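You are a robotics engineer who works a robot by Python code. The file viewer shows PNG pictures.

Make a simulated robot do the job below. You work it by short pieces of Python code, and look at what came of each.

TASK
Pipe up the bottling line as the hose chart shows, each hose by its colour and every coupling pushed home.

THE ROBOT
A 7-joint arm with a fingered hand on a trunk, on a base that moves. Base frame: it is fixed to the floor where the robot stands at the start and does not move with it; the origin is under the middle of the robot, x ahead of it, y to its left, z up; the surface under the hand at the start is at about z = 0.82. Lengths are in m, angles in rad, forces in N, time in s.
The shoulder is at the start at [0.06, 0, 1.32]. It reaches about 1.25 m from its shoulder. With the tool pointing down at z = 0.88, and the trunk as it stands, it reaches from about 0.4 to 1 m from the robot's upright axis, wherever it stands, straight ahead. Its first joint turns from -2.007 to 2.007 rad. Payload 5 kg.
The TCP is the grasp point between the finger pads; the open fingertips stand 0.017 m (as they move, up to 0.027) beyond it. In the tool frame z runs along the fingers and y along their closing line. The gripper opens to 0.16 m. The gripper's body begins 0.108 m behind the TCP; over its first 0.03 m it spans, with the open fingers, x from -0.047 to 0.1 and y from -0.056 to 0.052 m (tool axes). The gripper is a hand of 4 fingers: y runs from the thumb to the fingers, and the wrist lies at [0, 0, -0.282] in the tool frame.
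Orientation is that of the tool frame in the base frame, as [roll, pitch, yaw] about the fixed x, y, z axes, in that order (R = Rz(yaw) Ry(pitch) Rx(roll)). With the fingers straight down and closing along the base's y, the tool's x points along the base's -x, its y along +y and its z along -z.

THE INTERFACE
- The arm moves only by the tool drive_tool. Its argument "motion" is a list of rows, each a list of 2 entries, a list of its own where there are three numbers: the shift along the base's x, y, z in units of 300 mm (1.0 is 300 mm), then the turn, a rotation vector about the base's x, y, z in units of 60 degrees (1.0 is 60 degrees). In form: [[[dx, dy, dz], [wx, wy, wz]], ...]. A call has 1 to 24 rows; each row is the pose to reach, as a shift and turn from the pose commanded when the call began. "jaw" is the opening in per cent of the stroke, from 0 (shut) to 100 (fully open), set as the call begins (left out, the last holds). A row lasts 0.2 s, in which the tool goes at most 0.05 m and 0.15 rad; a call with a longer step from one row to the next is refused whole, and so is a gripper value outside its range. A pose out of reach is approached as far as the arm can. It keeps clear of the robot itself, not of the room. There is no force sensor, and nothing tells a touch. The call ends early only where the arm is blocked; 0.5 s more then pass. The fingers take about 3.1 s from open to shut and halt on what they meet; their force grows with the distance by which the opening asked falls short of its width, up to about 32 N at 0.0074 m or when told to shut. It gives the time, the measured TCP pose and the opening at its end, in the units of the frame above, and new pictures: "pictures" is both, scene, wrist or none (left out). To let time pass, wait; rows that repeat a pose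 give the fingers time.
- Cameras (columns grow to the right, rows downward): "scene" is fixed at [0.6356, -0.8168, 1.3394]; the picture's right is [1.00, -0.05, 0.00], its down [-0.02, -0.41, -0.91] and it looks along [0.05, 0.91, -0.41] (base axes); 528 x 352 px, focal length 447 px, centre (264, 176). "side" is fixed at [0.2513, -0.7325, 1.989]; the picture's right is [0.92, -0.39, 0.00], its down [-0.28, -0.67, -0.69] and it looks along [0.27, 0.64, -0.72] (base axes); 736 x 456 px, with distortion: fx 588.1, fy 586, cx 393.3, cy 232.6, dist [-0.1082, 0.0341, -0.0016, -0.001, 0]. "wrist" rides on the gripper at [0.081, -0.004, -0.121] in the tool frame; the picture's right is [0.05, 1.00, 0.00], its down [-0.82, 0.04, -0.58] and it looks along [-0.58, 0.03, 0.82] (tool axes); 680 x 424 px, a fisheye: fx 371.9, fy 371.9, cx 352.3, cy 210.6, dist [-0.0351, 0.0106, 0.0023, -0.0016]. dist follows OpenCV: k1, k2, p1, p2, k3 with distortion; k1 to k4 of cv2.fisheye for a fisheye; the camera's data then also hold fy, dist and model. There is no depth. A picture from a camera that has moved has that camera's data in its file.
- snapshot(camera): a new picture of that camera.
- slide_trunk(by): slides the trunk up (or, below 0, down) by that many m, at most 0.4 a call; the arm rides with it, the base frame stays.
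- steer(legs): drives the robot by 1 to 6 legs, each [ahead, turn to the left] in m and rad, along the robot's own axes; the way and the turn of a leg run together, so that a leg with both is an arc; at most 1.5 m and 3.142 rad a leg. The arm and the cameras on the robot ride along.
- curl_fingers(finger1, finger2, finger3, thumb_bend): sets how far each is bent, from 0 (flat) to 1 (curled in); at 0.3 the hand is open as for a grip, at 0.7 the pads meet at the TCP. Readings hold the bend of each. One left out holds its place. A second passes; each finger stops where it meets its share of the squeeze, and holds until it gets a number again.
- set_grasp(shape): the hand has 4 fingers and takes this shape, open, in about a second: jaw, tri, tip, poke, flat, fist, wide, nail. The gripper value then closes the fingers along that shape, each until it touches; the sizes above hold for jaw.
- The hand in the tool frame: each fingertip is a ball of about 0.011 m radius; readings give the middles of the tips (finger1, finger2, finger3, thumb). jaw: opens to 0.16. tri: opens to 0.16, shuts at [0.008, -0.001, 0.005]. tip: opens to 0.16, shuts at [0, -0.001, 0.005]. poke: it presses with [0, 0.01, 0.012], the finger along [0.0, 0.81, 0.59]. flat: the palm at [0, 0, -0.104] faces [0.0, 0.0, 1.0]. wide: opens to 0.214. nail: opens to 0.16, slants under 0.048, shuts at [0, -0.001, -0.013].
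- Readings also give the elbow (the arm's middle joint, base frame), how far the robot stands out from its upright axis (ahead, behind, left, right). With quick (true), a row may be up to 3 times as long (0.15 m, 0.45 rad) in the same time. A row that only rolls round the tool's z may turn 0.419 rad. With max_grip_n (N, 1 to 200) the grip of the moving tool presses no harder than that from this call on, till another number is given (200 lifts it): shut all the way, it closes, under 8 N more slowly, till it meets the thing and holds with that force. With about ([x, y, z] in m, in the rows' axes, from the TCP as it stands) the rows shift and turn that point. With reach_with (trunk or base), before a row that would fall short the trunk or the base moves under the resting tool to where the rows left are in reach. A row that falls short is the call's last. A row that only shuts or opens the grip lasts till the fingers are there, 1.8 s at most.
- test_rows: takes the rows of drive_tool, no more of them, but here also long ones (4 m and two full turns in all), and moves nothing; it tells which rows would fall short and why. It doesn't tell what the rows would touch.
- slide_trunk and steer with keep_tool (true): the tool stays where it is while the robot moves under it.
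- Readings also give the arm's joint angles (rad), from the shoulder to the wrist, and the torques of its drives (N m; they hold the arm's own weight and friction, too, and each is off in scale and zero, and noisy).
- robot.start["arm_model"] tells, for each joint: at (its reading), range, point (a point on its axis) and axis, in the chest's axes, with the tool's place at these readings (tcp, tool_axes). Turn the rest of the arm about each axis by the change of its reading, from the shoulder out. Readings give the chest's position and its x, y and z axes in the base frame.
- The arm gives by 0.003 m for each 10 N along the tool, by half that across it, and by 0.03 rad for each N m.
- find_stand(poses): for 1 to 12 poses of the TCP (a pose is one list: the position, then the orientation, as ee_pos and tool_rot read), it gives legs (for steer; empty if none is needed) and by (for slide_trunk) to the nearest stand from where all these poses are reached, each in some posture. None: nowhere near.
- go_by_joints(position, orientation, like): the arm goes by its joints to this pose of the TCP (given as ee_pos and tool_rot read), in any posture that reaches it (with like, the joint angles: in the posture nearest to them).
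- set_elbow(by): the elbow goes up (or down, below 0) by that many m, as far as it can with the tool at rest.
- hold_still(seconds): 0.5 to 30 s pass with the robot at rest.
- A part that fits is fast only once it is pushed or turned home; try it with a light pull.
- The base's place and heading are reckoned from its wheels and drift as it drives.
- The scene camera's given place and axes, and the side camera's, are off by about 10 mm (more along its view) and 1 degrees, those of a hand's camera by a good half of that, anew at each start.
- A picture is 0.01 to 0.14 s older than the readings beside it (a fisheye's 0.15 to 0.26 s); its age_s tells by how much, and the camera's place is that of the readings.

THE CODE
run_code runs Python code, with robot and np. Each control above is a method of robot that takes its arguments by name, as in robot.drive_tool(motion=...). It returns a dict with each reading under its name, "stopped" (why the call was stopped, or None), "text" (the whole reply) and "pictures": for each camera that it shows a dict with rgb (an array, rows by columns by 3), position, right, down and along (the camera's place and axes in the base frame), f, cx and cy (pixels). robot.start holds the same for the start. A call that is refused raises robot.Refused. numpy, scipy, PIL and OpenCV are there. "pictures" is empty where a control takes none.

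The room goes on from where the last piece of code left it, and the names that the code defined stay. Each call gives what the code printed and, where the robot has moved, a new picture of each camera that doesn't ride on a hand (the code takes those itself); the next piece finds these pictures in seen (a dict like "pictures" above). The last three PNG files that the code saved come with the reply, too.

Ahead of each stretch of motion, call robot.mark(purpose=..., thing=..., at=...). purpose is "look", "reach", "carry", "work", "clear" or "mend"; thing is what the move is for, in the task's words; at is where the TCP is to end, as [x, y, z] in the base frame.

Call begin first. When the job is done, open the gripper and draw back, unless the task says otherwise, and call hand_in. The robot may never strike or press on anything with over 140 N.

Request:
begin()

```text
The code runs in /workdir/runs/start0.
t: 0.0
ee_pos: [0.6333, 0.0747, 1.1147]
tool_rot: [3.141, 0.0, 3.141]
grip_width: 0.16
shape: jaw
bend: [0.3, 0.3, 0.3, 0.3]
fingertips: [[0.0302, 0.0899, 0.0066], [-0.0003, 0.0898, 0.0079], [-0.0304, 0.0896, 0.0069], [0.0, -0.0926, 0.0034]]
joint angles: [0.251, 0.531, 0.466, 2.023, -0.374, 0.67, -1.114]
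joint torques: [-0.82, -31.88, 5.25, -8.89, 0.06, -0.03, 0.25]
elbow: [0.3401, -0.0517, 1.7302]
trunk travel left (down, up): [-0.675, 0.315]
robot x, y, heading: [0.0014, -0.0002, 0.003]
stands out: [0.702, 0.31, 0.35, 0.35]
chest position: [0.0001, -0.0005, 1.3212]
chest axes: [[1.0, 0.0, -0.0001], [0.0, 1.0, -0.0001], [0.0001, 0.0001, 1.0]]
at 0 s; pictures: scene, side
```

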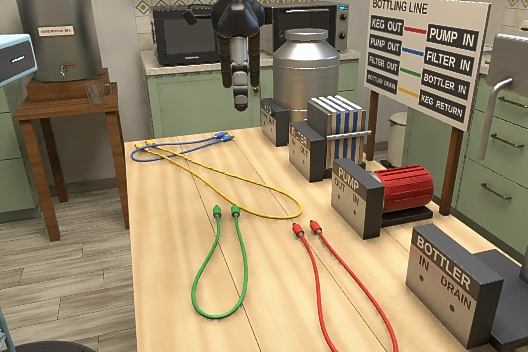

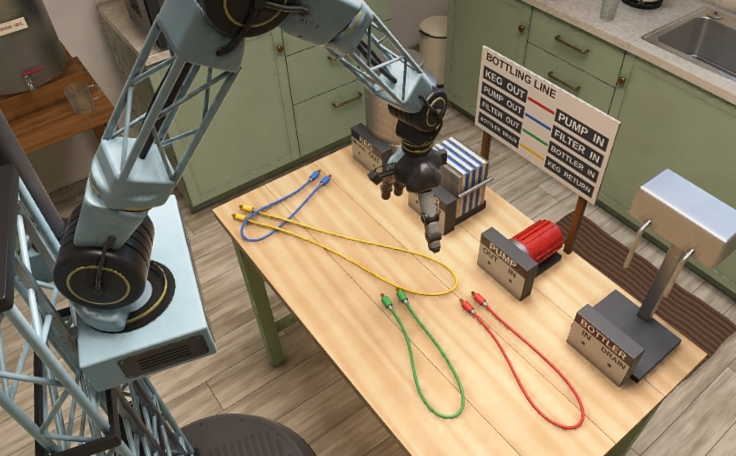

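```python
from PIL import Image
import cv2, json
print(robot.start.keys())
print(robot.start['arm_model'])
S={}
for c in ['scene','side','wrist']:
    r=robot.snapshot(camera=c)
    p=r['pictures'][c]; S[c]=p
    print(c,{k:v for k,v in p.items() if k!='rgb'})
def save(p,name,box=None,s=2):
    im=Image.fromarray(p['rgb'] if isinstance(p,dict) else p)
    if box: im=im.crop(box)
    im=im.resize((int(im.width*s),int(im.height*s)),Image.BICUBIC); im.save(name)
save(S['scene'],'scene.png',s=3); save(S['side'],'side.png',s=2.2); save(S['wrist'],'wrist.png',s=2)
```

```text
dict_keys(['stopped', 'text', 't', 'ee_pos', 'tool_rot', 'grip_width', 'shape', 'bend', 'fingertips', 'joint angles', 'joint torques', 'elbow', 'trunk travel left (down, up)', 'robot x, y, heading', 'stands out', 'chest position', 'chest axes', 'pictures', 'arm_model'])
{'at': [0.25133, 0.53075, 0.46653, 2.02284, -0.3742, 0.67056, -1.11422], 'range': [[-1.95477, 1.95477], [-0.31416, 2.70526], [-2.56563, 2.56563], [0.03491, 2.56563], [-2.86234, 2.86234], [-2.00713, 2.00713], [-3.00197, 3.00197]], 'point': [[0.0599, -0.0001, -0.0999], [0.0599, -0.0001, 0.0001], [0.1333, -0.019, 0.1292], [0.3417, -0.0524, 0.4111], [0.4591, -0.0122, 0.3205], [0.6339, 0.0739, 0.0751], [0.6338, 0.0739, 0.0051]], 'axis': [[0.0001, 0.0001, -1.0], [0.2487, 0.9686, 0.0001], [0.4902, -0.126, 0.8624], [-0.1537, 0.9615, 0.2278], [0.5576, 0.2747, -0.7834], [-0.4412, 0.8974, 0.0007], [-0.0002, 0.0006, -1.0]], 'slides': [False, False, False, False, False, False, False], 'tcp': [0.6338, 0.074, -0.2066], 'tool_axes': [[-1.0, -0.0003, 0.0002], [-0.0003, 1.0, 0.0006], [-0.0002, 0.0006, -1.0]]}
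scene {'position': array([ 0.6356, -0.8168,  1.3394]), 'right': array([ 0.9986, -0.0528,  0.    ]), 'down': array([-0.0217, -0.4105, -0.9116]), 'along': array([ 0.0482,  0.9103, -0.4111]), 'f': 447.1, 'cx': 264.0, 'cy': 176.0, 'age_s': 0.038}
side {'position': array([ 0.2513, -0.7325,  1.989 ]), 'right': array([ 0.9227, -0.3856,  0.    ]), 'down': array([-0.2779, -0.6651, -0.6931]), 'along': array([ 0.2672,  0.6395, -0.7209]), 'f': 588.1, 'cx': 393.3, 'cy': 232.6, 'fy': 586.0, 'dist': array([-0.1082,  0.0341, -0.0016, -0.001 ,  0.    ]), 'model': 'radial', 'age_s': 0.029}
wrist {'position': array([0.5523, 0.0692, 1.2335]), 'right': array([-0.0503,  0.9988,  0.    ]), 'down': array([0.815 , 0.041 , 0.5781]), 'along': array([ 0.5774,  0.0291, -0.816 ]), 'f': 371.9, 'cx': 352.3, 'cy': 210.6, 'fy': 371.9, 'dist': array([-0.0351,  0.0106,  0.0023, -0.0016]), 'model': 'fisheye', 'age_s': 0.208}
at 0 s; pictures: scene.png, side.png, wrist.png
```

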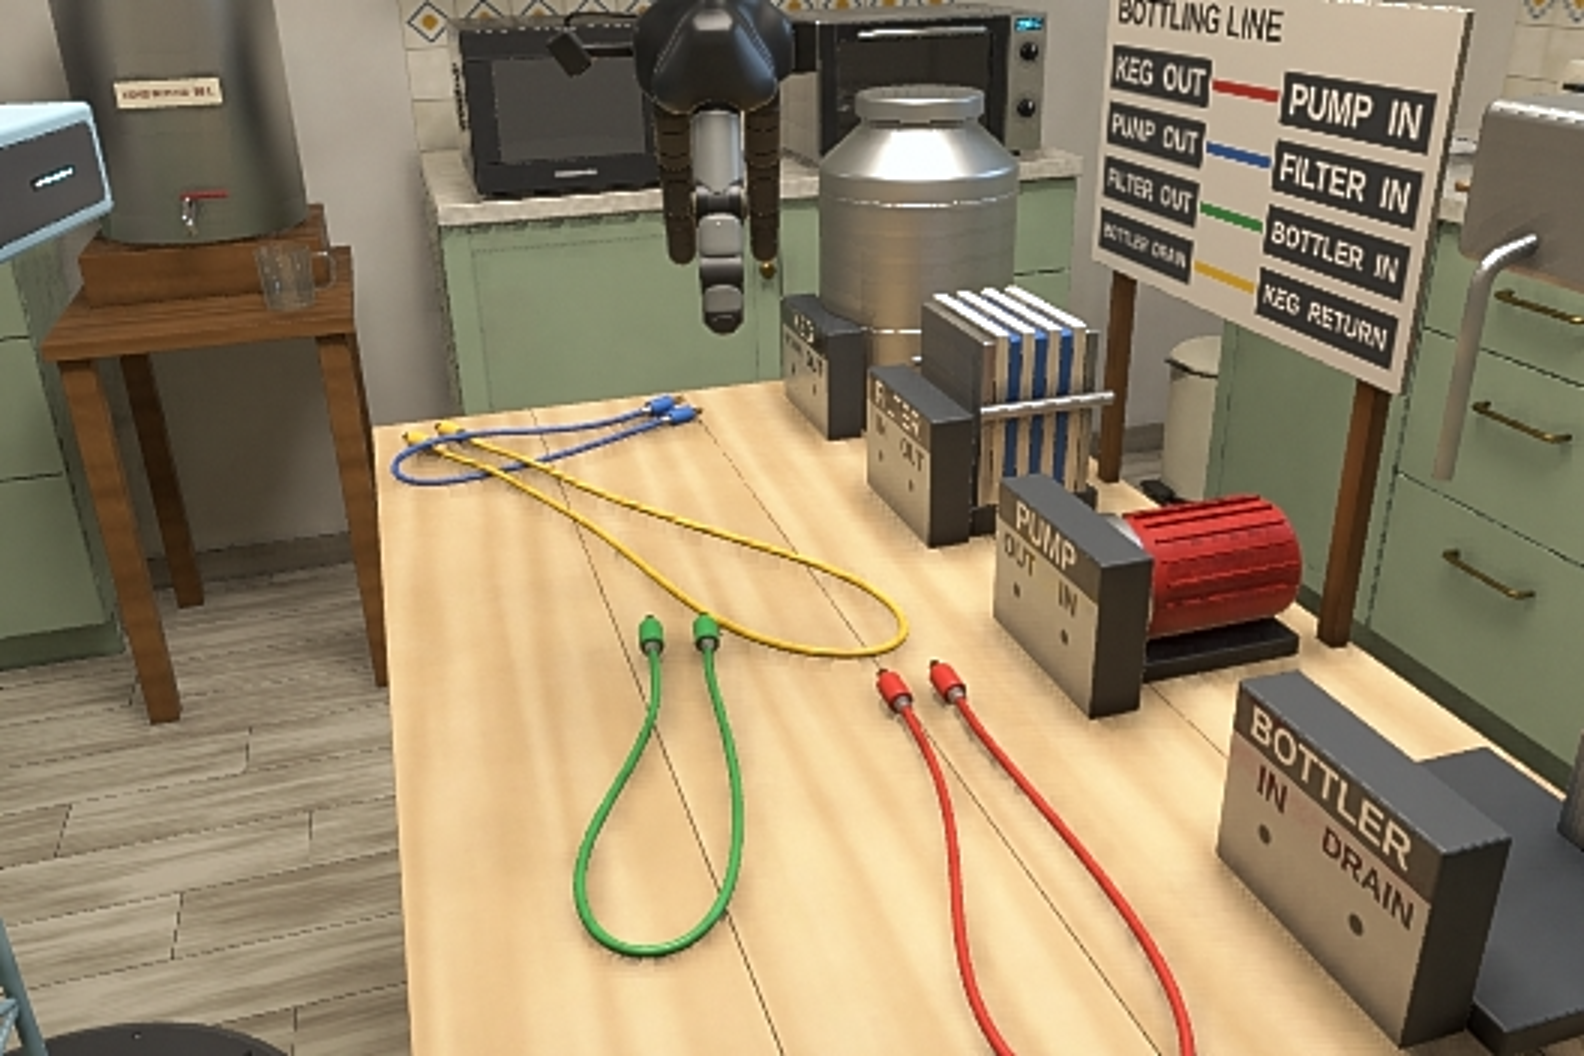

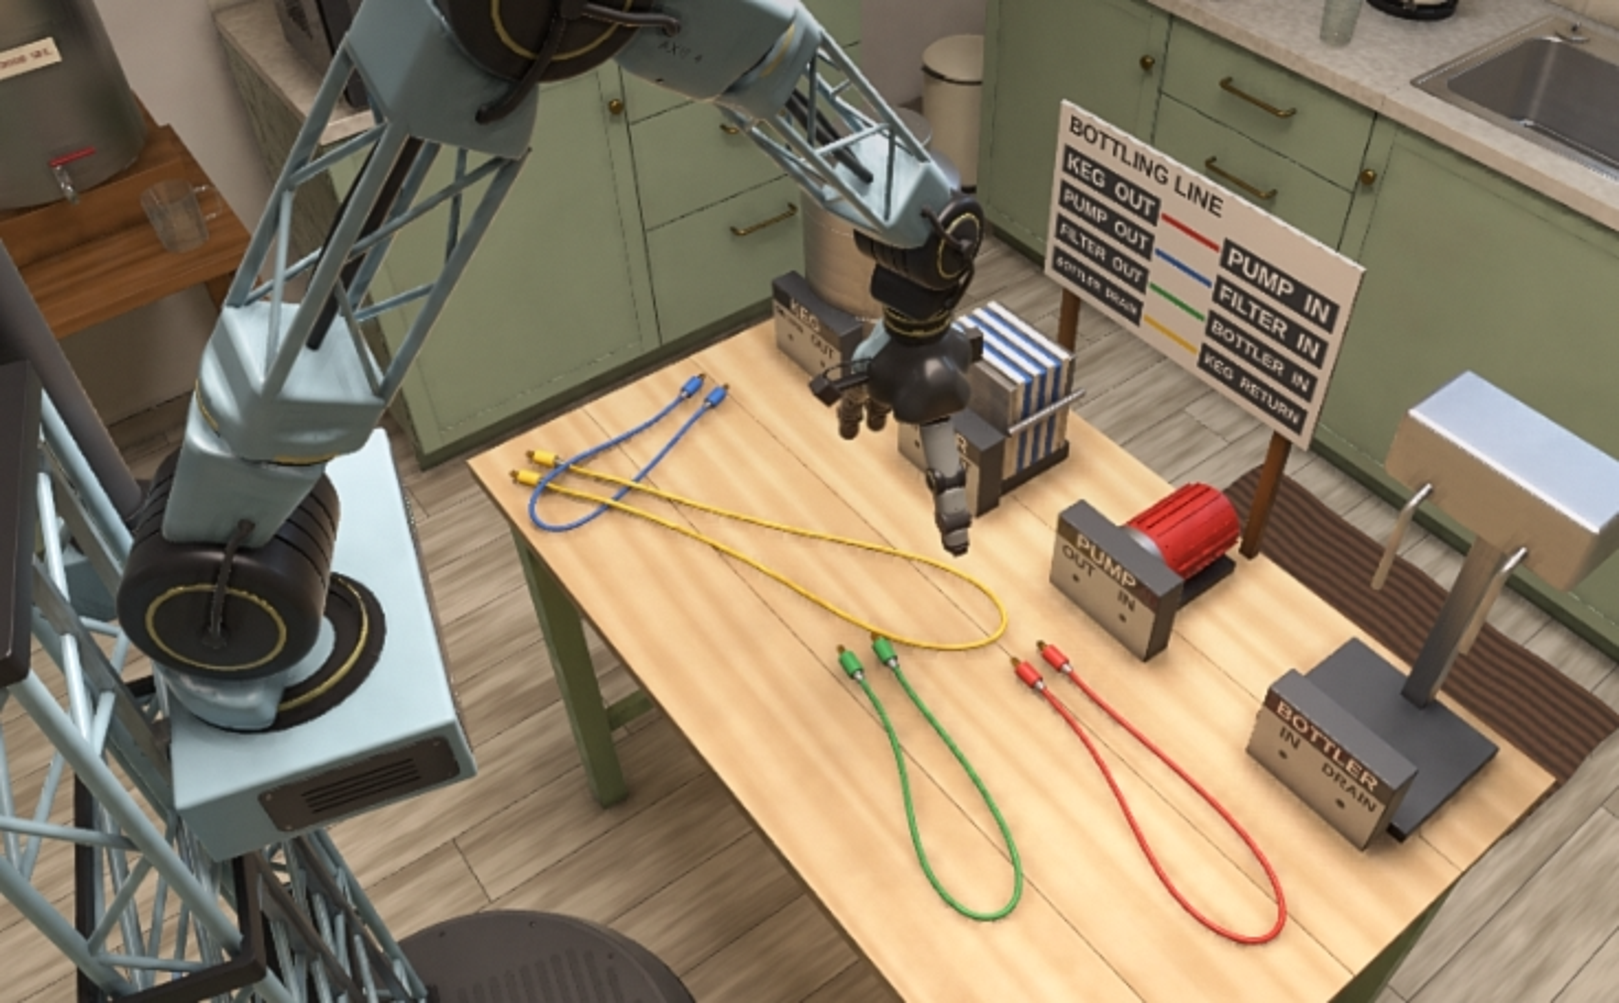

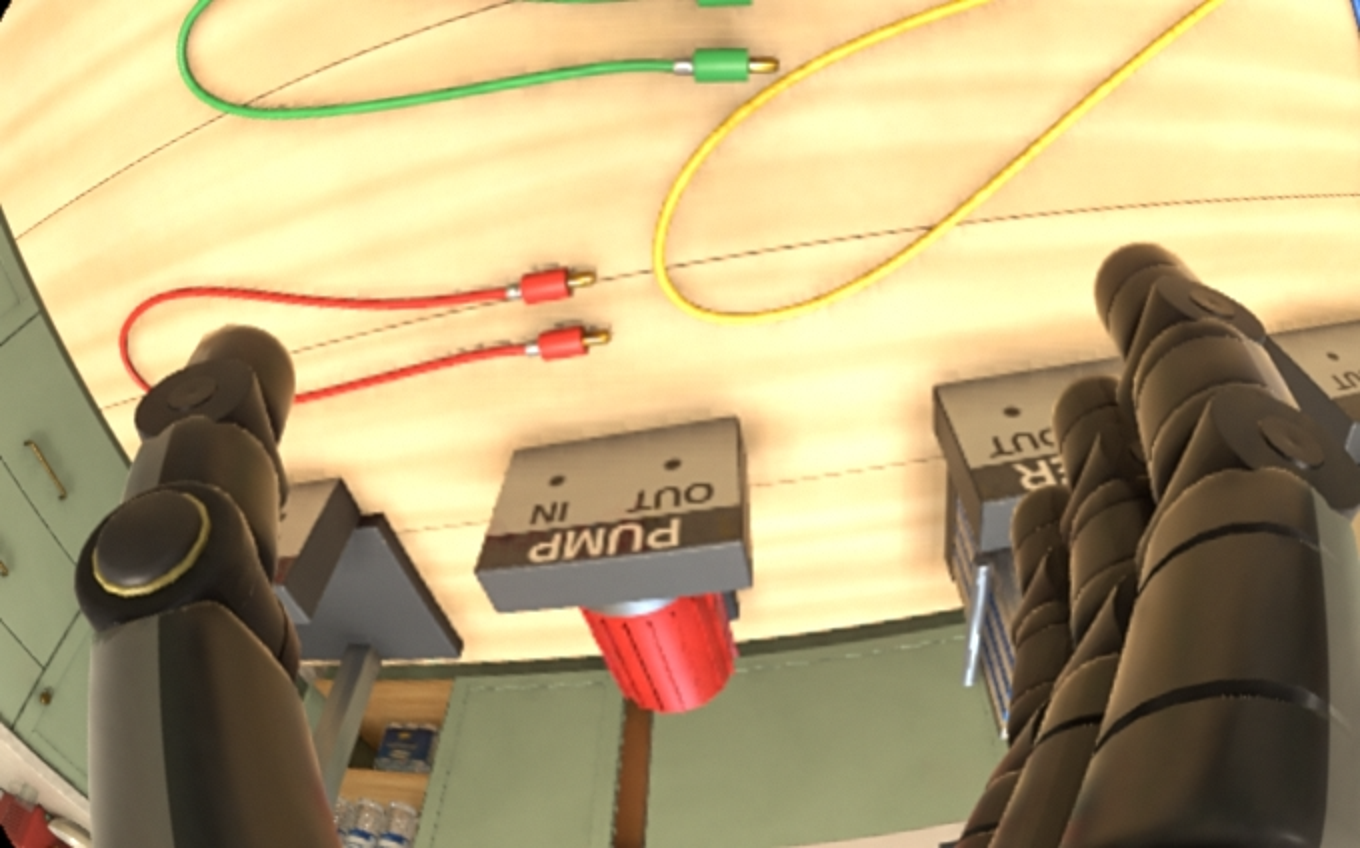

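```python
from scipy.spatial.transform import Rotation as Rot
from scipy.optimize import least_squares
from PIL import ImageDraw
np.set_printoptions(precision=4,suppress=True,linewidth=160)
def camR(p): return np.stack([p['right'],p['down'],p['along']],1)
def orth(R):
    u,_,v=np.linalg.svd(R); return u@v
def projc(p,X):
    X=np.atleast_2d(X).astype(float)
    x=X[:,0]/X[:,2]; y=X[:,1]/X[:,2]; m=p.get('model')
    if m=='fisheye':
        r=np.hypot(X[:,0],X[:,1]); th=np.arctan2(r,X[:,2]); k=p['dist']
        td=th*(1+k[0]*th**2+k[1]*th**4+k[2]*th**6+k[3]*th**8)
        x=X[:,0]/np.maximum(r,1e-12)*td; y=X[:,1]/np.maximum(r,1e-12)*td
    elif m=='radial':
        k1,k2,p1,p2,k3=p['dist']; r2=x*x+y*y; s=1+k1*r2+k2*r2**2+k3*r2**3
        x,y=x*s+2*p1*x*y+p2*(r2+2*x*x), y*s+p1*(r2+2*y*y)+2*p2*x*y
    return np.stack([p['f']*x+p['cx'],p.get('fy',p['f'])*y+p['cy']],1)
def proj(p,X):
    return projc(p,(np.atleast_2d(X)-p['position'])@orth(camR(p)))
def rayc(p,uv):
    uv=np.array(uv,float).reshape(1,1,2)
    K=np.array([[p['f'],0,p['cx']],[0,p.get('fy',p['f']),p['cy']],[0,0,1]]); m=p.get('model')
    if m=='fisheye': n=cv2.fisheye.undistortPoints(uv,K,np.array(p['dist']))[0,0]
    elif m=='radial': n=cv2.undistortPoints(uv,K,np.array(p['dist']))[0,0]
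    else: n=(uv[0,0]-K[:2,2])/p['f']
    d=np.array([n[0],n[1],1]); return d/np.linalg.norm(d)
def ray(p,uv): return orth(camR(p))@rayc(p,uv)
def onz(p,uv,z):
    d=ray(p,uv); return p['position']+d*(z-p['position'][2])/d[2]
def tri(obs):
    A=np.zeros((3,3));b=np.zeros(3)
    for p,uv in obs:
        d=ray(p,uv);M=np.eye(3)-np.outer(d,d);A+=M;b+=M@p['position']
    X=np.linalg.solve(A,b)
    return X,[np.round(proj(p,X)[0]-uv,1) for p,uv in obs]
def zoom(p,box,s,name=None,grid=10,pts=None,gamma=1.0):
    rgb=p['rgb'] if isinstance(p,dict) else p
    if gamma!=1: rgb=(255*(rgb/255.)**gamma).astype(np.uint8)
    im=Image.fromarray(rgb).crop(box); im=im.resize((int(im.width*s),int(im.height*s)),Image.BICUBIC)
    d=ImageDraw.Draw(im)
    if grid:
        for x in range(-(-box[0]//grid)*grid,box[2],grid):
            X=(x-box[0]+.5)*s; d.line([X,0,X,8],fill=(255,0,255)); d.text((X+2,8),str(x),fill=(255,0,255))
        for y in range(-(-box[1]//grid)*grid,box[3],grid):
            Y=(y-box[1]+.5)*s; d.line([0,Y,8,Y],fill=(255,0,255)); d.text((10,Y-5),str(y),fill=(255,0,255))
    if pts is not None:
        for u,v in pts:
            X=(u-box[0]+.5)*s;Y=(v-box[1]+.5)*s
            d.line([X-5,Y,X+5,Y],fill=(0,255,255)); d.line([X,Y-5,X,Y+5],fill=(0,255,255))
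    if name: im.save(name)
    return im
zoom(S['scene'],(250,85,400,250),7,'a.png')
zoom(S['side'],(220,110,480,260),6,'b.png')
zoom(S['wrist'],(230,0,420,320),4,'c.png')
```

```text
at 0 s; pictures: a.png, b.png, c.png
```

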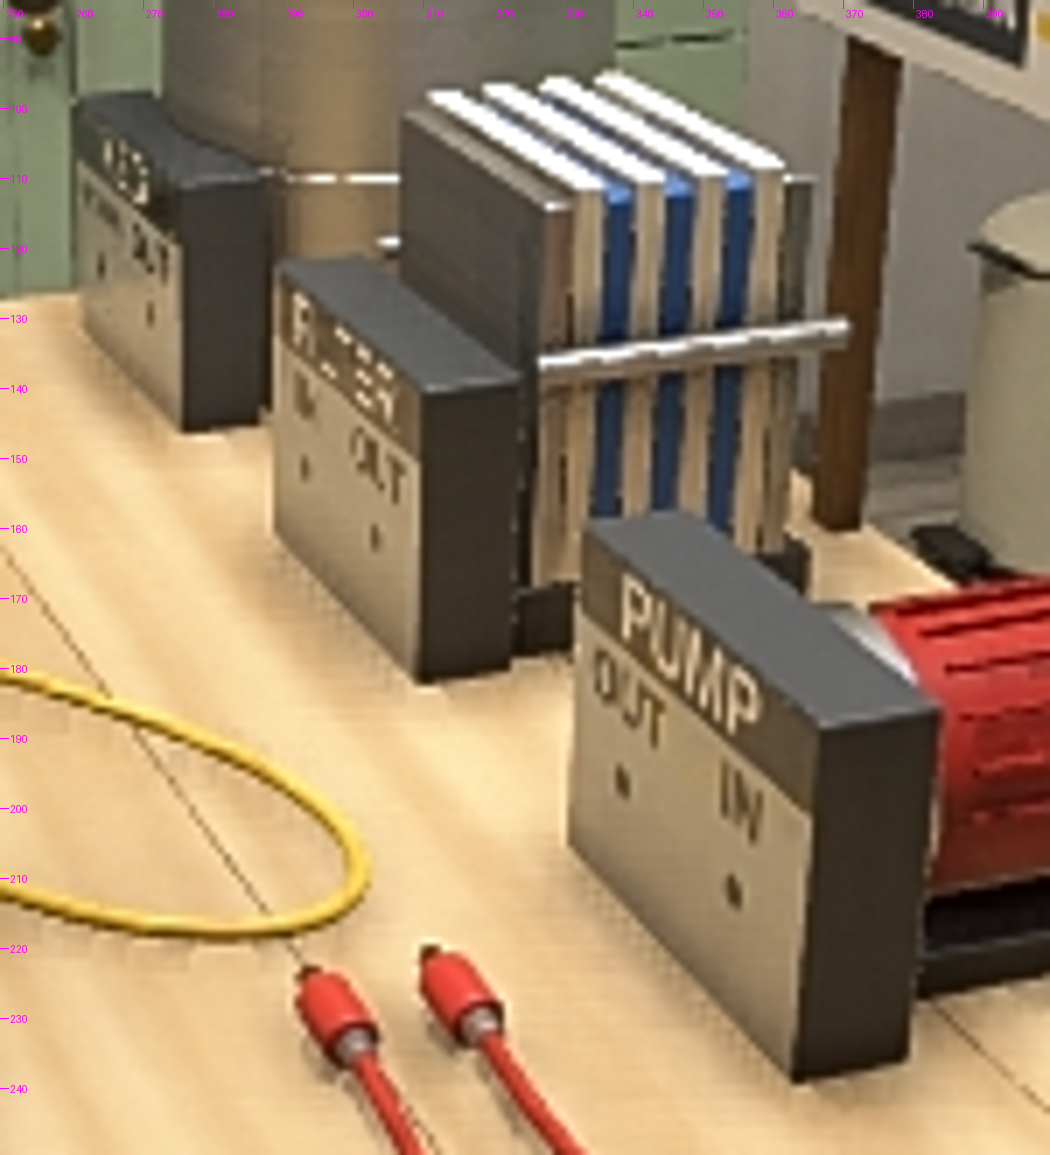

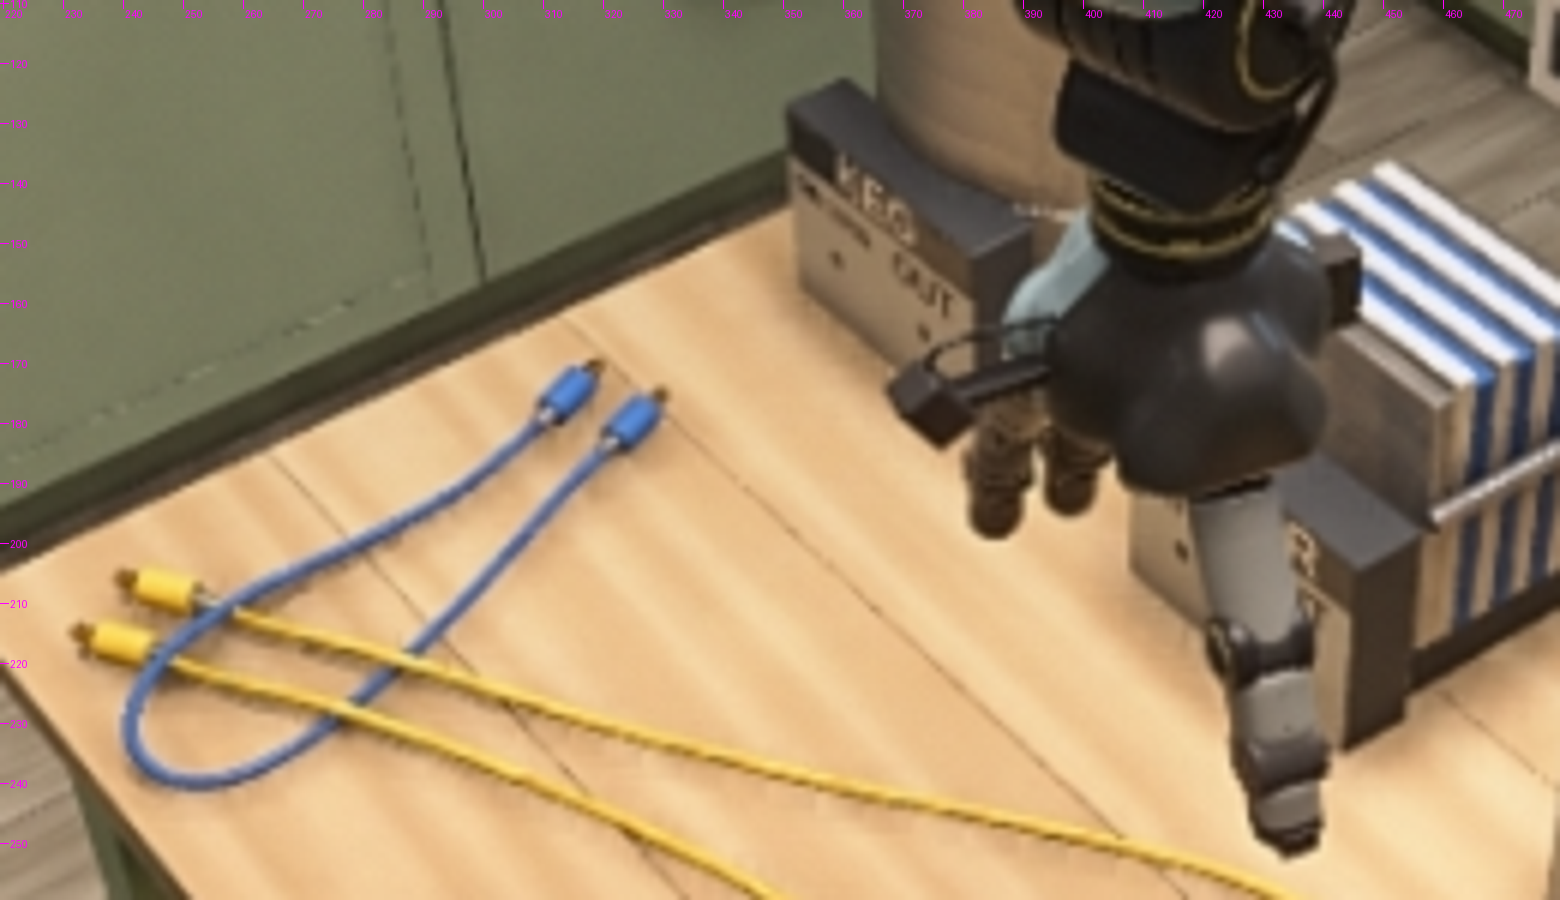

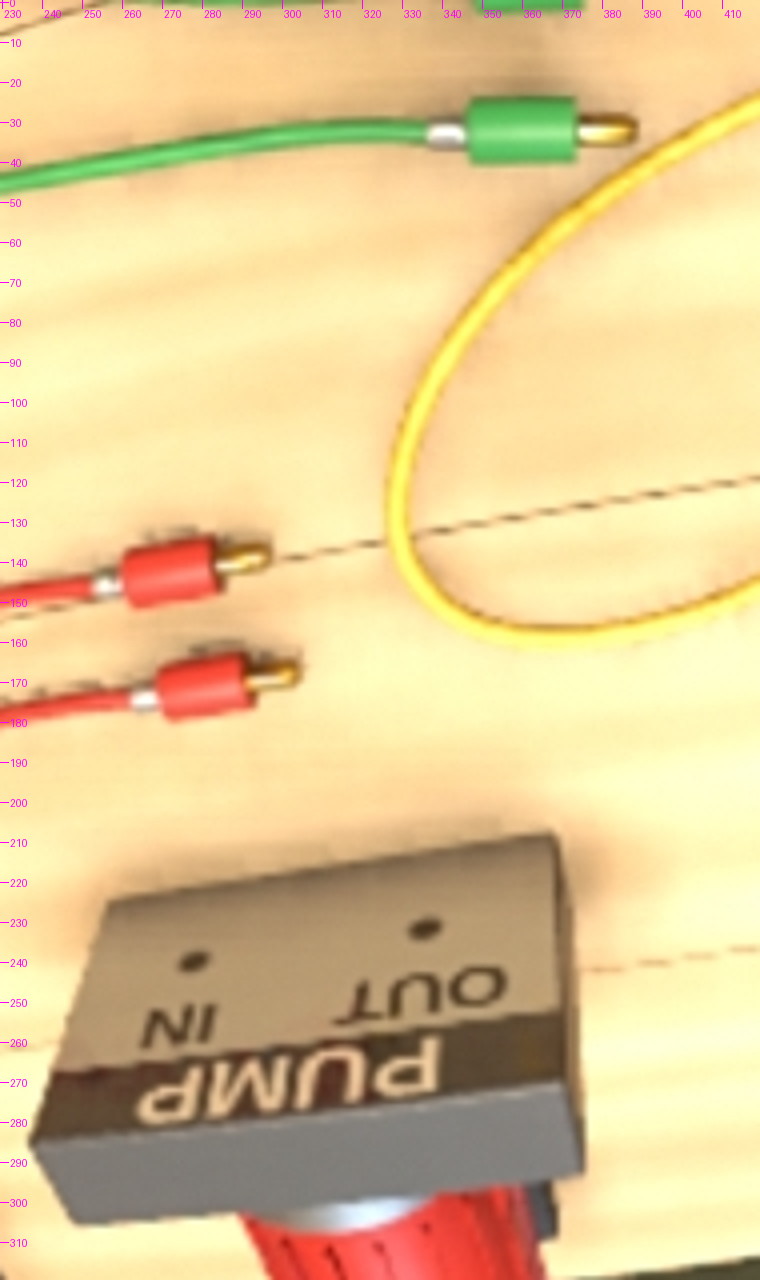

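```python
def avgsnap(c,n=6):
    ps=[robot.snapshot(camera=c)['pictures'][c] for i in range(n)]
    p=dict(ps[-1]); p['rgb']=np.mean([q['rgb'].astype(float) for q in ps],0).round().astype(np.uint8); return p
for c in S: S[c]=avgsnap(c)
zoom(S['side'],(360,210,660,400),5,'a.png')
zoom(S['scene'],(190,190,520,352),4.5,'b.png')
zoom(S['scene'],(115,120,250,175),11,'c.png')
```

```text
at 0 s; pictures: a.png, b.png, c.png
```

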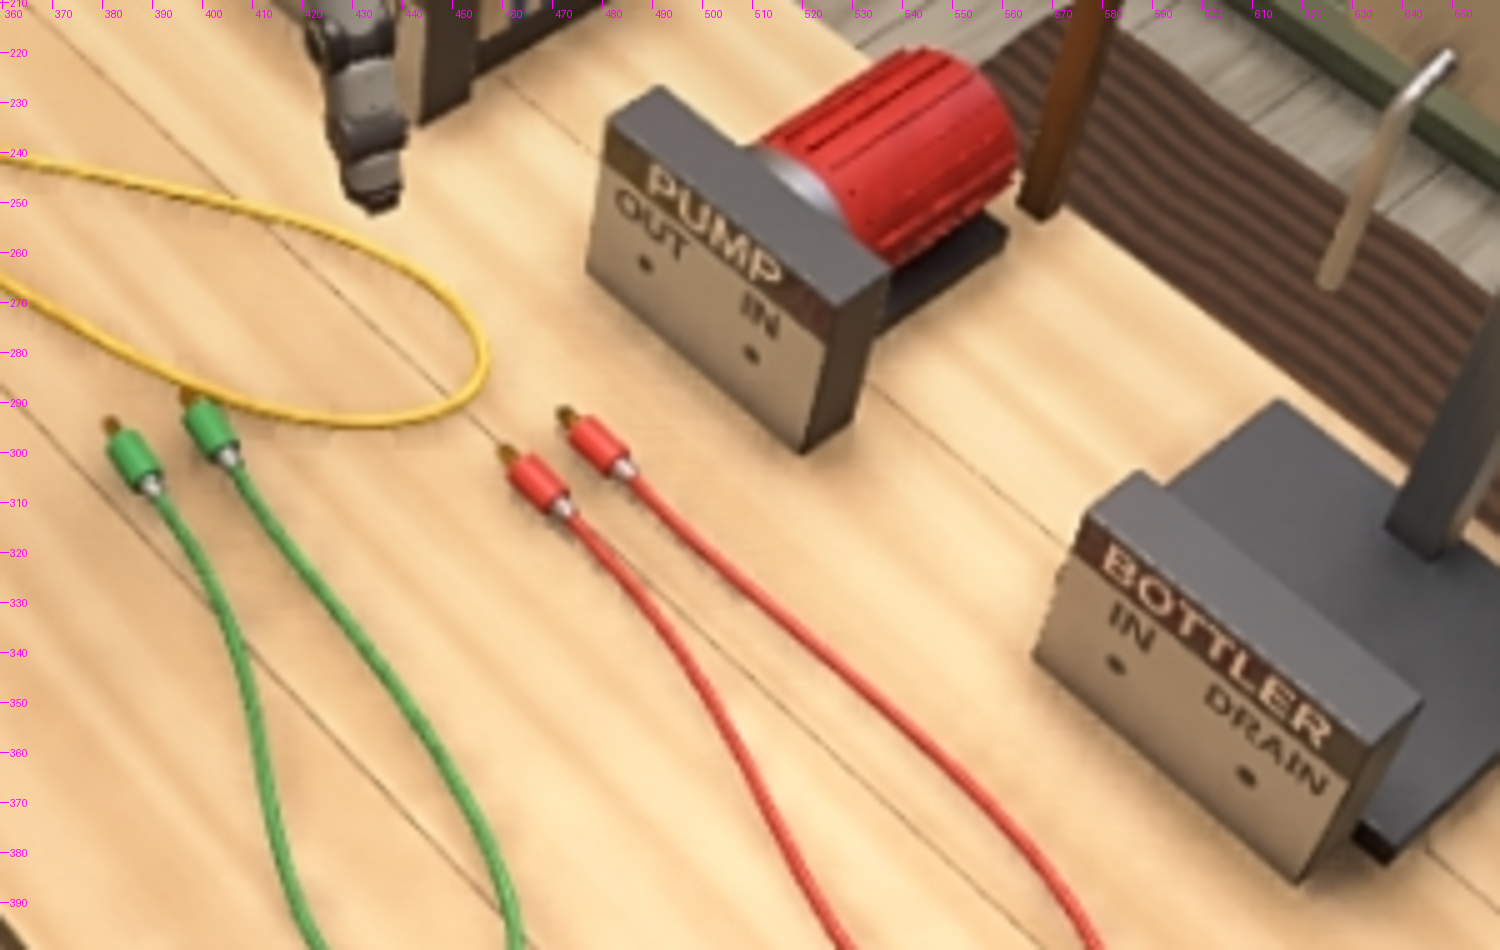

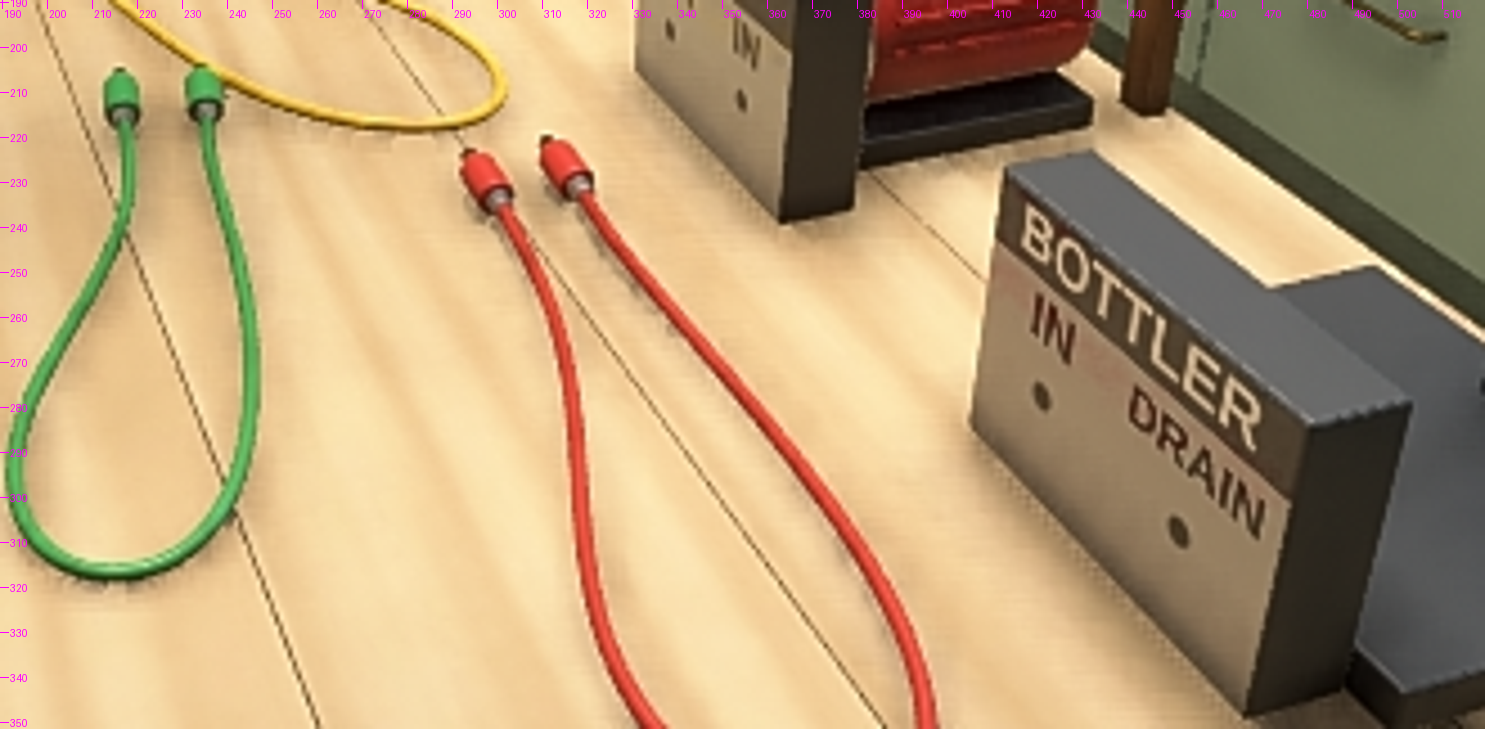

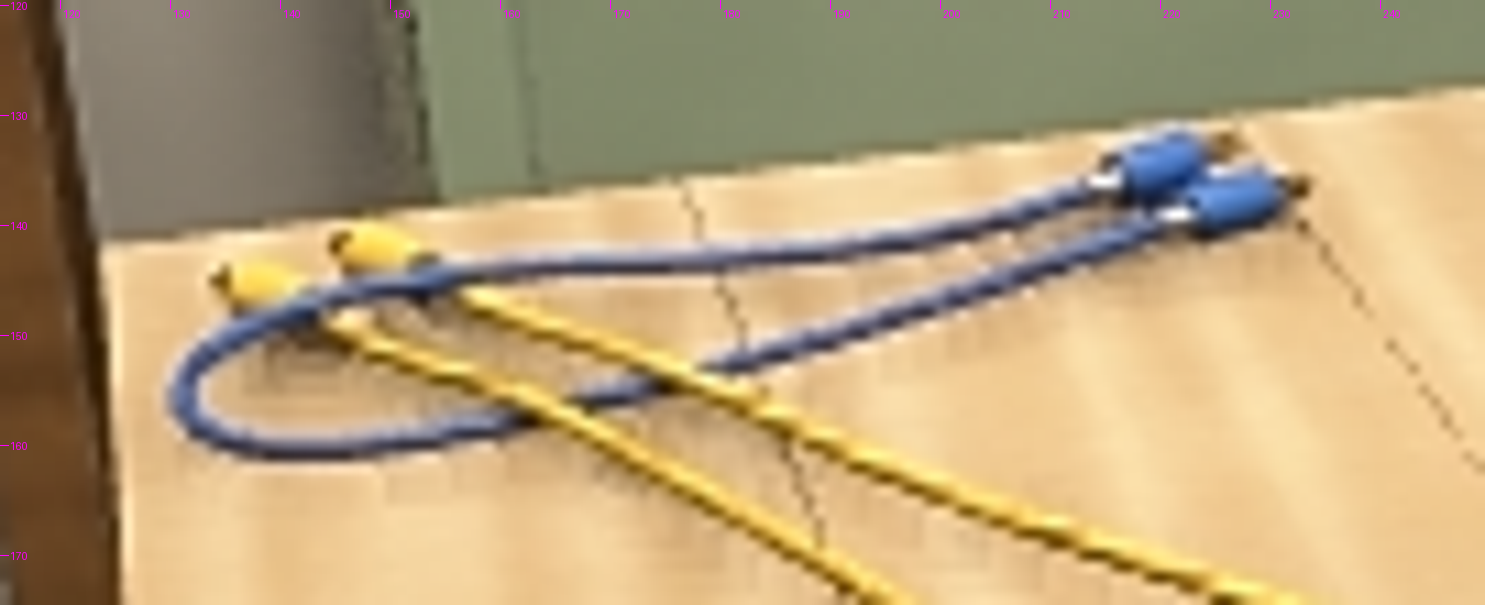

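```python
def darkblob(p,uv,r=4,it=3):
    g=p['rgb'].astype(float).mean(2); u,v=uv
    for i in range(it):
        x0,y0=int(round(u)),int(round(v)); R=int(np.ceil(r))+2
        yy,xx=np.mgrid[y0-R:y0+R+1,x0-R:x0+R+1]; pa=g[y0-R:y0+R+1,x0-R:x0+R+1]
        d=np.hypot(xx-u,yy-v); ring=(d>r)&(d<=r+1.5)
        bg=np.median(pa[ring]); w=np.clip(bg-pa-0.15*(bg-pa[d<=r].min()),0,None)*(d<=r)
        u,v=(w*xx).sum()/w.sum(),(w*yy).sum()/w.sum()
    return np.array([u,v])
sc,sd,wr=S['scene'],S['side'],S['wrist']
def Z(box,s,X,Y): return np.array([box[0]+X/s-.5,box[1]+Y/s-.5])
bs1=(250,85);bd1=(220,110);bw=(230,0);bd2=(360,210);bs2=(190,190);bs3=(115,120)
obs0={
'pump_in':{'scene':darkblob(sc,(354.4,211.8)),'side':darkblob(sd,Z(bd2,5,751,355)),'wrist':darkblob(wr,(277.9,239.9),6)},
'pump_out':{'scene':darkblob(sc,(338.5,196.3)),'side':darkblob(sd,Z(bd2,5,645,263)),'wrist':darkblob(wr,(335.7,231.7),6)},
'bot_in':{'scene':darkblob(sc,Z(bs2,4.5,1043,397)),'side':darkblob(sd,Z(bd2,5,1116,664))},
'bot_drain':{'scene':darkblob(sc,Z(bs2,4.5,1179,532),5),'side':darkblob(sd,Z(bd2,5,1246,776))},
'fil_out':{'scene':darkblob(sc,Z(bs1,7,376,538),3),'wrist':darkblob(wr,(505.5,205.5),6)},
'fil_in':{'scene':darkblob(sc,Z(bs1,7,305,468),3),'side':darkblob(sd,Z(bd1,6,1182,551),2.5)},
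'keg_out':{'scene':darkblob(sc,Z(bs1,7,151,314),2.5),'side':darkblob(sd,Z(bd1,6,925,332),2.5),'wrist':darkblob(wr,(666.3,178),4)},
'keg_ret':{'scene':darkblob(sc,Z(bs1,7,101,267),2.5),'side':darkblob(sd,Z(bd1,6,837,259),2.5)},
'pump_bl':{'scene':Z(bs1,7,569,843),'side':Z(bd2,5,586,270),'wrist':Z(bw,4,555,832)},
'pump_br':{'scene':Z(bs1,7,794,1082),'side':Z(bd2,5,802,455),'wrist':Z(bw,4,108,902)},
'pump_tl':{'scene':Z(bs1,7,585,522),'side':Z(bd2,5,608,117),'wrist':Z(bw,4,563,1080)},
'pump_tr':{'scene':Z(bs1,7,819,729),'side':Z(bd2,5,838,306),'wrist':Z(bw,4,28,1143)},
'pump_tr2':{'scene':Z(bs1,7,941,711),'side':Z(bd2,5,891,270),'wrist':Z(bw,4,76,1224)},
'pump_tl2':{'scene':Z(bs1,7,682,511),'side':Z(bd2,5,659,85),'wrist':Z(bw,4,585,1172)},
'bot_bl':{'scene':Z(bs2,4.5,972,428),'side':Z(bd2,5,1032,657)},
'bot_br':{'scene':Z(bs2,4.5,1246,717),'side':Z(bd2,5,1298,885)},
'bot_tl':{'scene':Z(bs2,4.5,1005,167),'side':Z(bd2,5,1087,510)},
'bot_tr':{'scene':Z(bs2,4.5,1310,429),'side':Z(bd2,5,1369,746)},
'fil_br':{'scene':Z(bs1,7,416,684),'side':Z(bd1,6,1342,751),'wrist':np.array([466.3,193])},
'fil_tr':{'scene':Z(bs1,7,423,393),'side':Z(bd1,6,1357,572)},
'fil_bl':{'scene':Z(bs1,7,274,532),'side':Z(bd1,6,1129,567)},
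'keg_bl':{'scene':Z(bs1,7,82,330),'side':Z(bd1,6,799,287)},
'keg_tl':{'scene':Z(bs1,7,78,101),'side':Z(bd1,6,787,107)},
'keg_tr':{'scene':Z(bs1,7,180,184),'side':Z(bd1,6,972,260)},
'R1':{'scene':Z(bs2,4.5,486,178),'side':Z(bd2,5,537,482),'wrist':Z(bw,4,172,572)},
'R2':{'scene':Z(bs2,4.5,566,166),'side':Z(bd2,5,596,443),'wrist':Z(bw,4,206,687)},
'G1':{'scene':Z(bs2,4.5,121,96),'side':Z(bd2,5,133,458)},
'G2':{'scene':Z(bs2,4.5,204,89),'side':Z(bd2,5,210,427),'wrist':Z(bw,4,522,130)},
'BA':{'scene':Z(bs3,11,1162,163),'side':Z(bd1,6,569,393)},
'BB':{'scene':Z(bs3,11,1234,201),'side':Z(bd1,6,635,421)},
'Y1':{'scene':Z(bs3,11,268,292),'side':Z(bd1,6,120,643)},
'Y2':{'scene':Z(bs3,11,385,254),'side':Z(bd1,6,165,590)},
'tab_c':{'scene':Z(bs3,11,101,244),'side':np.array([212.6,209.6])},
}
def adj(p,d):
    q=dict(p); R=Rot.from_rotvec(d[3:]).as_matrix()@orth(camR(p))
    q['position']=p['position']+d[:3]; q['right'],q['down'],q['along']=R.T; return q
names=list(obs0); cams=['scene','side','wrist']
X0=np.array([tri([(S[c],uv) for c,uv in obs0[n].items()])[0] for n in names])
def res(x):
    C={c:adj(S[c],x[6*i:6*i+6]) for i,c in enumerate(cams)}; X=x[18:-2].reshape(-1,3); zt,zh=x[-2:]
    r=[x[0:3]/.008,x[3:6]/.012,x[6:9]/.008,x[9:12]/.012,x[12:15]/.004,x[15:18]/.007,[(zt-.82)/.005]]
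    for n,P in zip(names,X):
        for c,uv in obs0[n].items(): r.append((proj(C[c],P)[0]-uv)/.5)
        if n[-3:] in('_bl','_br') or n=='tab_c': r.append([(P[2]-zt)/.0005])
        if n.split('_')[-1] in('in','out','drain','ret'): r.append([(P[2]-zh)/.0005])
        if len(n)==2 and n[0] in 'RGB': r.append([(P[2]-zt-.0095)/.001])
    return np.concatenate(r)
o=least_squares(res,np.r_[np.zeros(18),X0.ravel(),.82,.87],loss='soft_l1')
print(o.cost,o.x[:18].reshape(3,6),o.x[-2:])
C0={c:adj(S[c],o.x[6*i:6*i+6]) for i,c in enumerate(cams)}; P0=dict(zip(names,o.x[18:-2].reshape(-1,3)))
dscene=o.x[:6].copy(); dside=o.x[6:12].copy()
for n in names: print(n,P0[n],[np.round(proj(C0[c],P0[n])[0]-uv,1) for c,uv in obs0[n].items()])
```

```text
13.375885639981826 [[ 0.0004  0.0001 -0.0029 -0.006   0.0142  0.0047]
 [-0.0119 -0.0042 -0.0004  0.0046  0.0029 -0.0105]
 [ 0.0017  0.0009 -0.0027 -0.0112 -0.0026  0.0051]] [0.8345 0.8774]
pump_in [ 0.8568 -0.0111  0.8773] [array([-0.1, -0.1]), array([ 0. , -0.1]), array([-0.1,  0. ])]
pump_out [0.8382 0.0617 0.8773] [array([-0. , -0.1]), array([-0. , -0.2]), array([-0.1, -0. ])]
bot_in [ 0.9143 -0.2353  0.8774] [array([-0.1,  0.1]), array([ 0.1, -0.1])]
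bot_drain [ 0.9331 -0.3081  0.8773] [array([-0.1,  0. ]), array([ 0.1, -0.1])]
fil_out [0.7856 0.2669 0.8774] [array([ 0.1, -0. ]), array([ 0. , -0.1])]
fil_in [0.7664 0.3382 0.8774] [array([0. , 0.3]), array([-0.1, -0.1])]
keg_out [0.7171 0.5345 0.8774] [array([0. , 0.1]), array([ 0. , -0.4]), array([-0.1, -0.1])]
keg_ret [0.6981 0.6051 0.8774] [array([-0. ,  0.3]), array([ 0. , -0.1])]
pump_bl [0.83   0.1016 0.8344] [array([-0.2, -0.1]), array([-0.3, -0.1]), array([-0.1,  0.3])]
pump_br [ 0.8688 -0.0497  0.8346] [array([0.1, 0.1]), array([-0.2,  0.3]), array([0.1, 0.1])]
pump_tl [0.8294 0.1012 0.9496] [array([-0.2,  0.5]), array([-0.3,  0. ]), array([-0. ,  0.3])]
pump_tr [ 0.8674 -0.0496  0.9502] [array([ 0.5, -0.1]), array([-0.4,  0. ]), array([-0.1, -0.1])]
pump_tr2 [ 0.9036 -0.0404  0.9496] [array([0.1, 0. ]), array([-0.1, -0.1]), array([-0., -0.])]
pump_tl2 [0.864  0.1104 0.9504] [array([ 0.3, -0.2]), array([-0.1, -0.2]), array([-0.1, -0.2])]
bot_bl [ 0.9067 -0.1967  0.8344] [array([-0.1, -0.4]), array([0.3, 0.3])]
bot_br [ 0.9456 -0.3468  0.8346] [array([0.2, 0. ]), array([-0.4,  0.1])]
bot_tl [ 0.9054 -0.1962  0.9512] [array([ 0., -0.]), array([-0.,  0.])]
bot_tr [ 0.9454 -0.345   0.948 ] [array([-0.1,  0. ]), array([ 0.1, -0.1])]
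fil_br [0.7976 0.2283 0.8346] [array([ 0.4, -0.1]), array([0.3, 0.2]), array([ 0.2, -0.3])]
fil_tr [0.7954 0.2257 0.9503] [array([-0.,  0.]), array([ 0., -0.])]
fil_bl [0.7586 0.3792 0.8345] [array([ 0.1, -0.1]), array([-0. ,  0.1])]
keg_bl [0.6895 0.643  0.8345] [array([-0.1, -0.1]), array([0.1, 0. ])]
keg_tl [0.6898 0.6444 0.9483] [array([-0.,  0.]), array([ 0., -0.])]
keg_tr [0.7268 0.4909 0.9509] [array([-0.3,  0.2]), array([ 0.2, -0.2])]
R1 [ 0.7378 -0.0169  0.8442] [array([-0.1,  0.1]), array([0., 0.]), array([0., 0.])]
R2 [ 0.7761 -0.0082  0.8441] [array([-0.3, -0. ]), array([0.4, 0.2]), array([0.1, 0. ])]
G1 [0.5642 0.0752 0.844 ] [array([-0. , -0.1]), array([0., 0.])]
G2 [0.6059 0.0766 0.8447] [array([-0. ,  0.3]), array([0.1, 0.2]), array([0.1, 0. ])]
BA [0.5508 0.599  0.844 ] [array([-0.1, -0. ]), array([ 0.1, -0.1])]
BB [0.5739 0.5648 0.8439] [array([-0. , -0.2]), array([0. , 0.1])]
Y1 [0.3013 0.5121 0.8435] [array([ 0.1, -0.1]), array([-0.1,  0.1])]
Y2 [0.3294 0.5385 0.8442] [array([ 0., -0.]), array([-0.,  0.])]
tab_c [0.2365 0.582  0.8345] [array([ 0. , -0.1]), array([-0. ,  0.1])]
at 0 s; pictures: none, as the robot has not moved
```

```python
robot.mark(purpose='reach',thing='red hose coupling',at=[0.776,-0.012,0.845])
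r=robot.set_grasp(shape='tip'); print(r['text'])
LOG=[]
def look(tag,n=3,cam='wrist'):
    rs=[robot.snapshot(camera=cam) for i in range(n)]
    p=dict(rs[-1]['pictures'][cam]); p['rgb']=np.mean([q['pictures'][cam]['rgb'].astype(float) for q in rs],0).round().astype(np.uint8)
    p['tag']=tag; p['rd']={k:v for k,v in rs[-1].items() if k not in('pictures','text')}
    return p
w=look('tip'); print(w['rd'])
save(w,'a.png',s=2)
zoom(look('s',cam='side'),(350,100,500,270),6,'b.png',gamma=.7)
```

```text
t: 0.9
ee_pos: [0.6333, 0.0747, 1.1147]
tool_rot: [3.141, 0.0, 3.141]
grip_width: 0.16
shape: tip
bend: [0.02, 0.3, 0.02, 0.25]
fingertips: [[0.03, 0.1235, -0.0139], [-0.0003, 0.0898, 0.0079], [-0.0298, 0.1239, -0.0138], [-0.001, -0.0931, 0.0046]]
joint angles: [0.251, 0.531, 0.466, 2.023, -0.374, 0.67, -1.115]
joint torques: [-0.42, -31.9, 5.65, -8.16, 0.02, 0.02, 0.32]
elbow: [0.3401, -0.0517, 1.7302]
trunk travel left (down, up): [-0.675, 0.315]
robot x, y, heading: [0.0014, -0.0002, 0.003]
stands out: [0.702, 0.31, 0.35, 0.35]
chest position: [0.0001, -0.0005, 1.3212]
chest axes: [[1.0, 0.0, -0.0001], [0.0, 1.0, -0.0001], [0.0001, 0.0001, 1.0]]
{'stopped': None, 'taken': ''}
at 1 s; pictures: scene, side, a.png, b.png
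```

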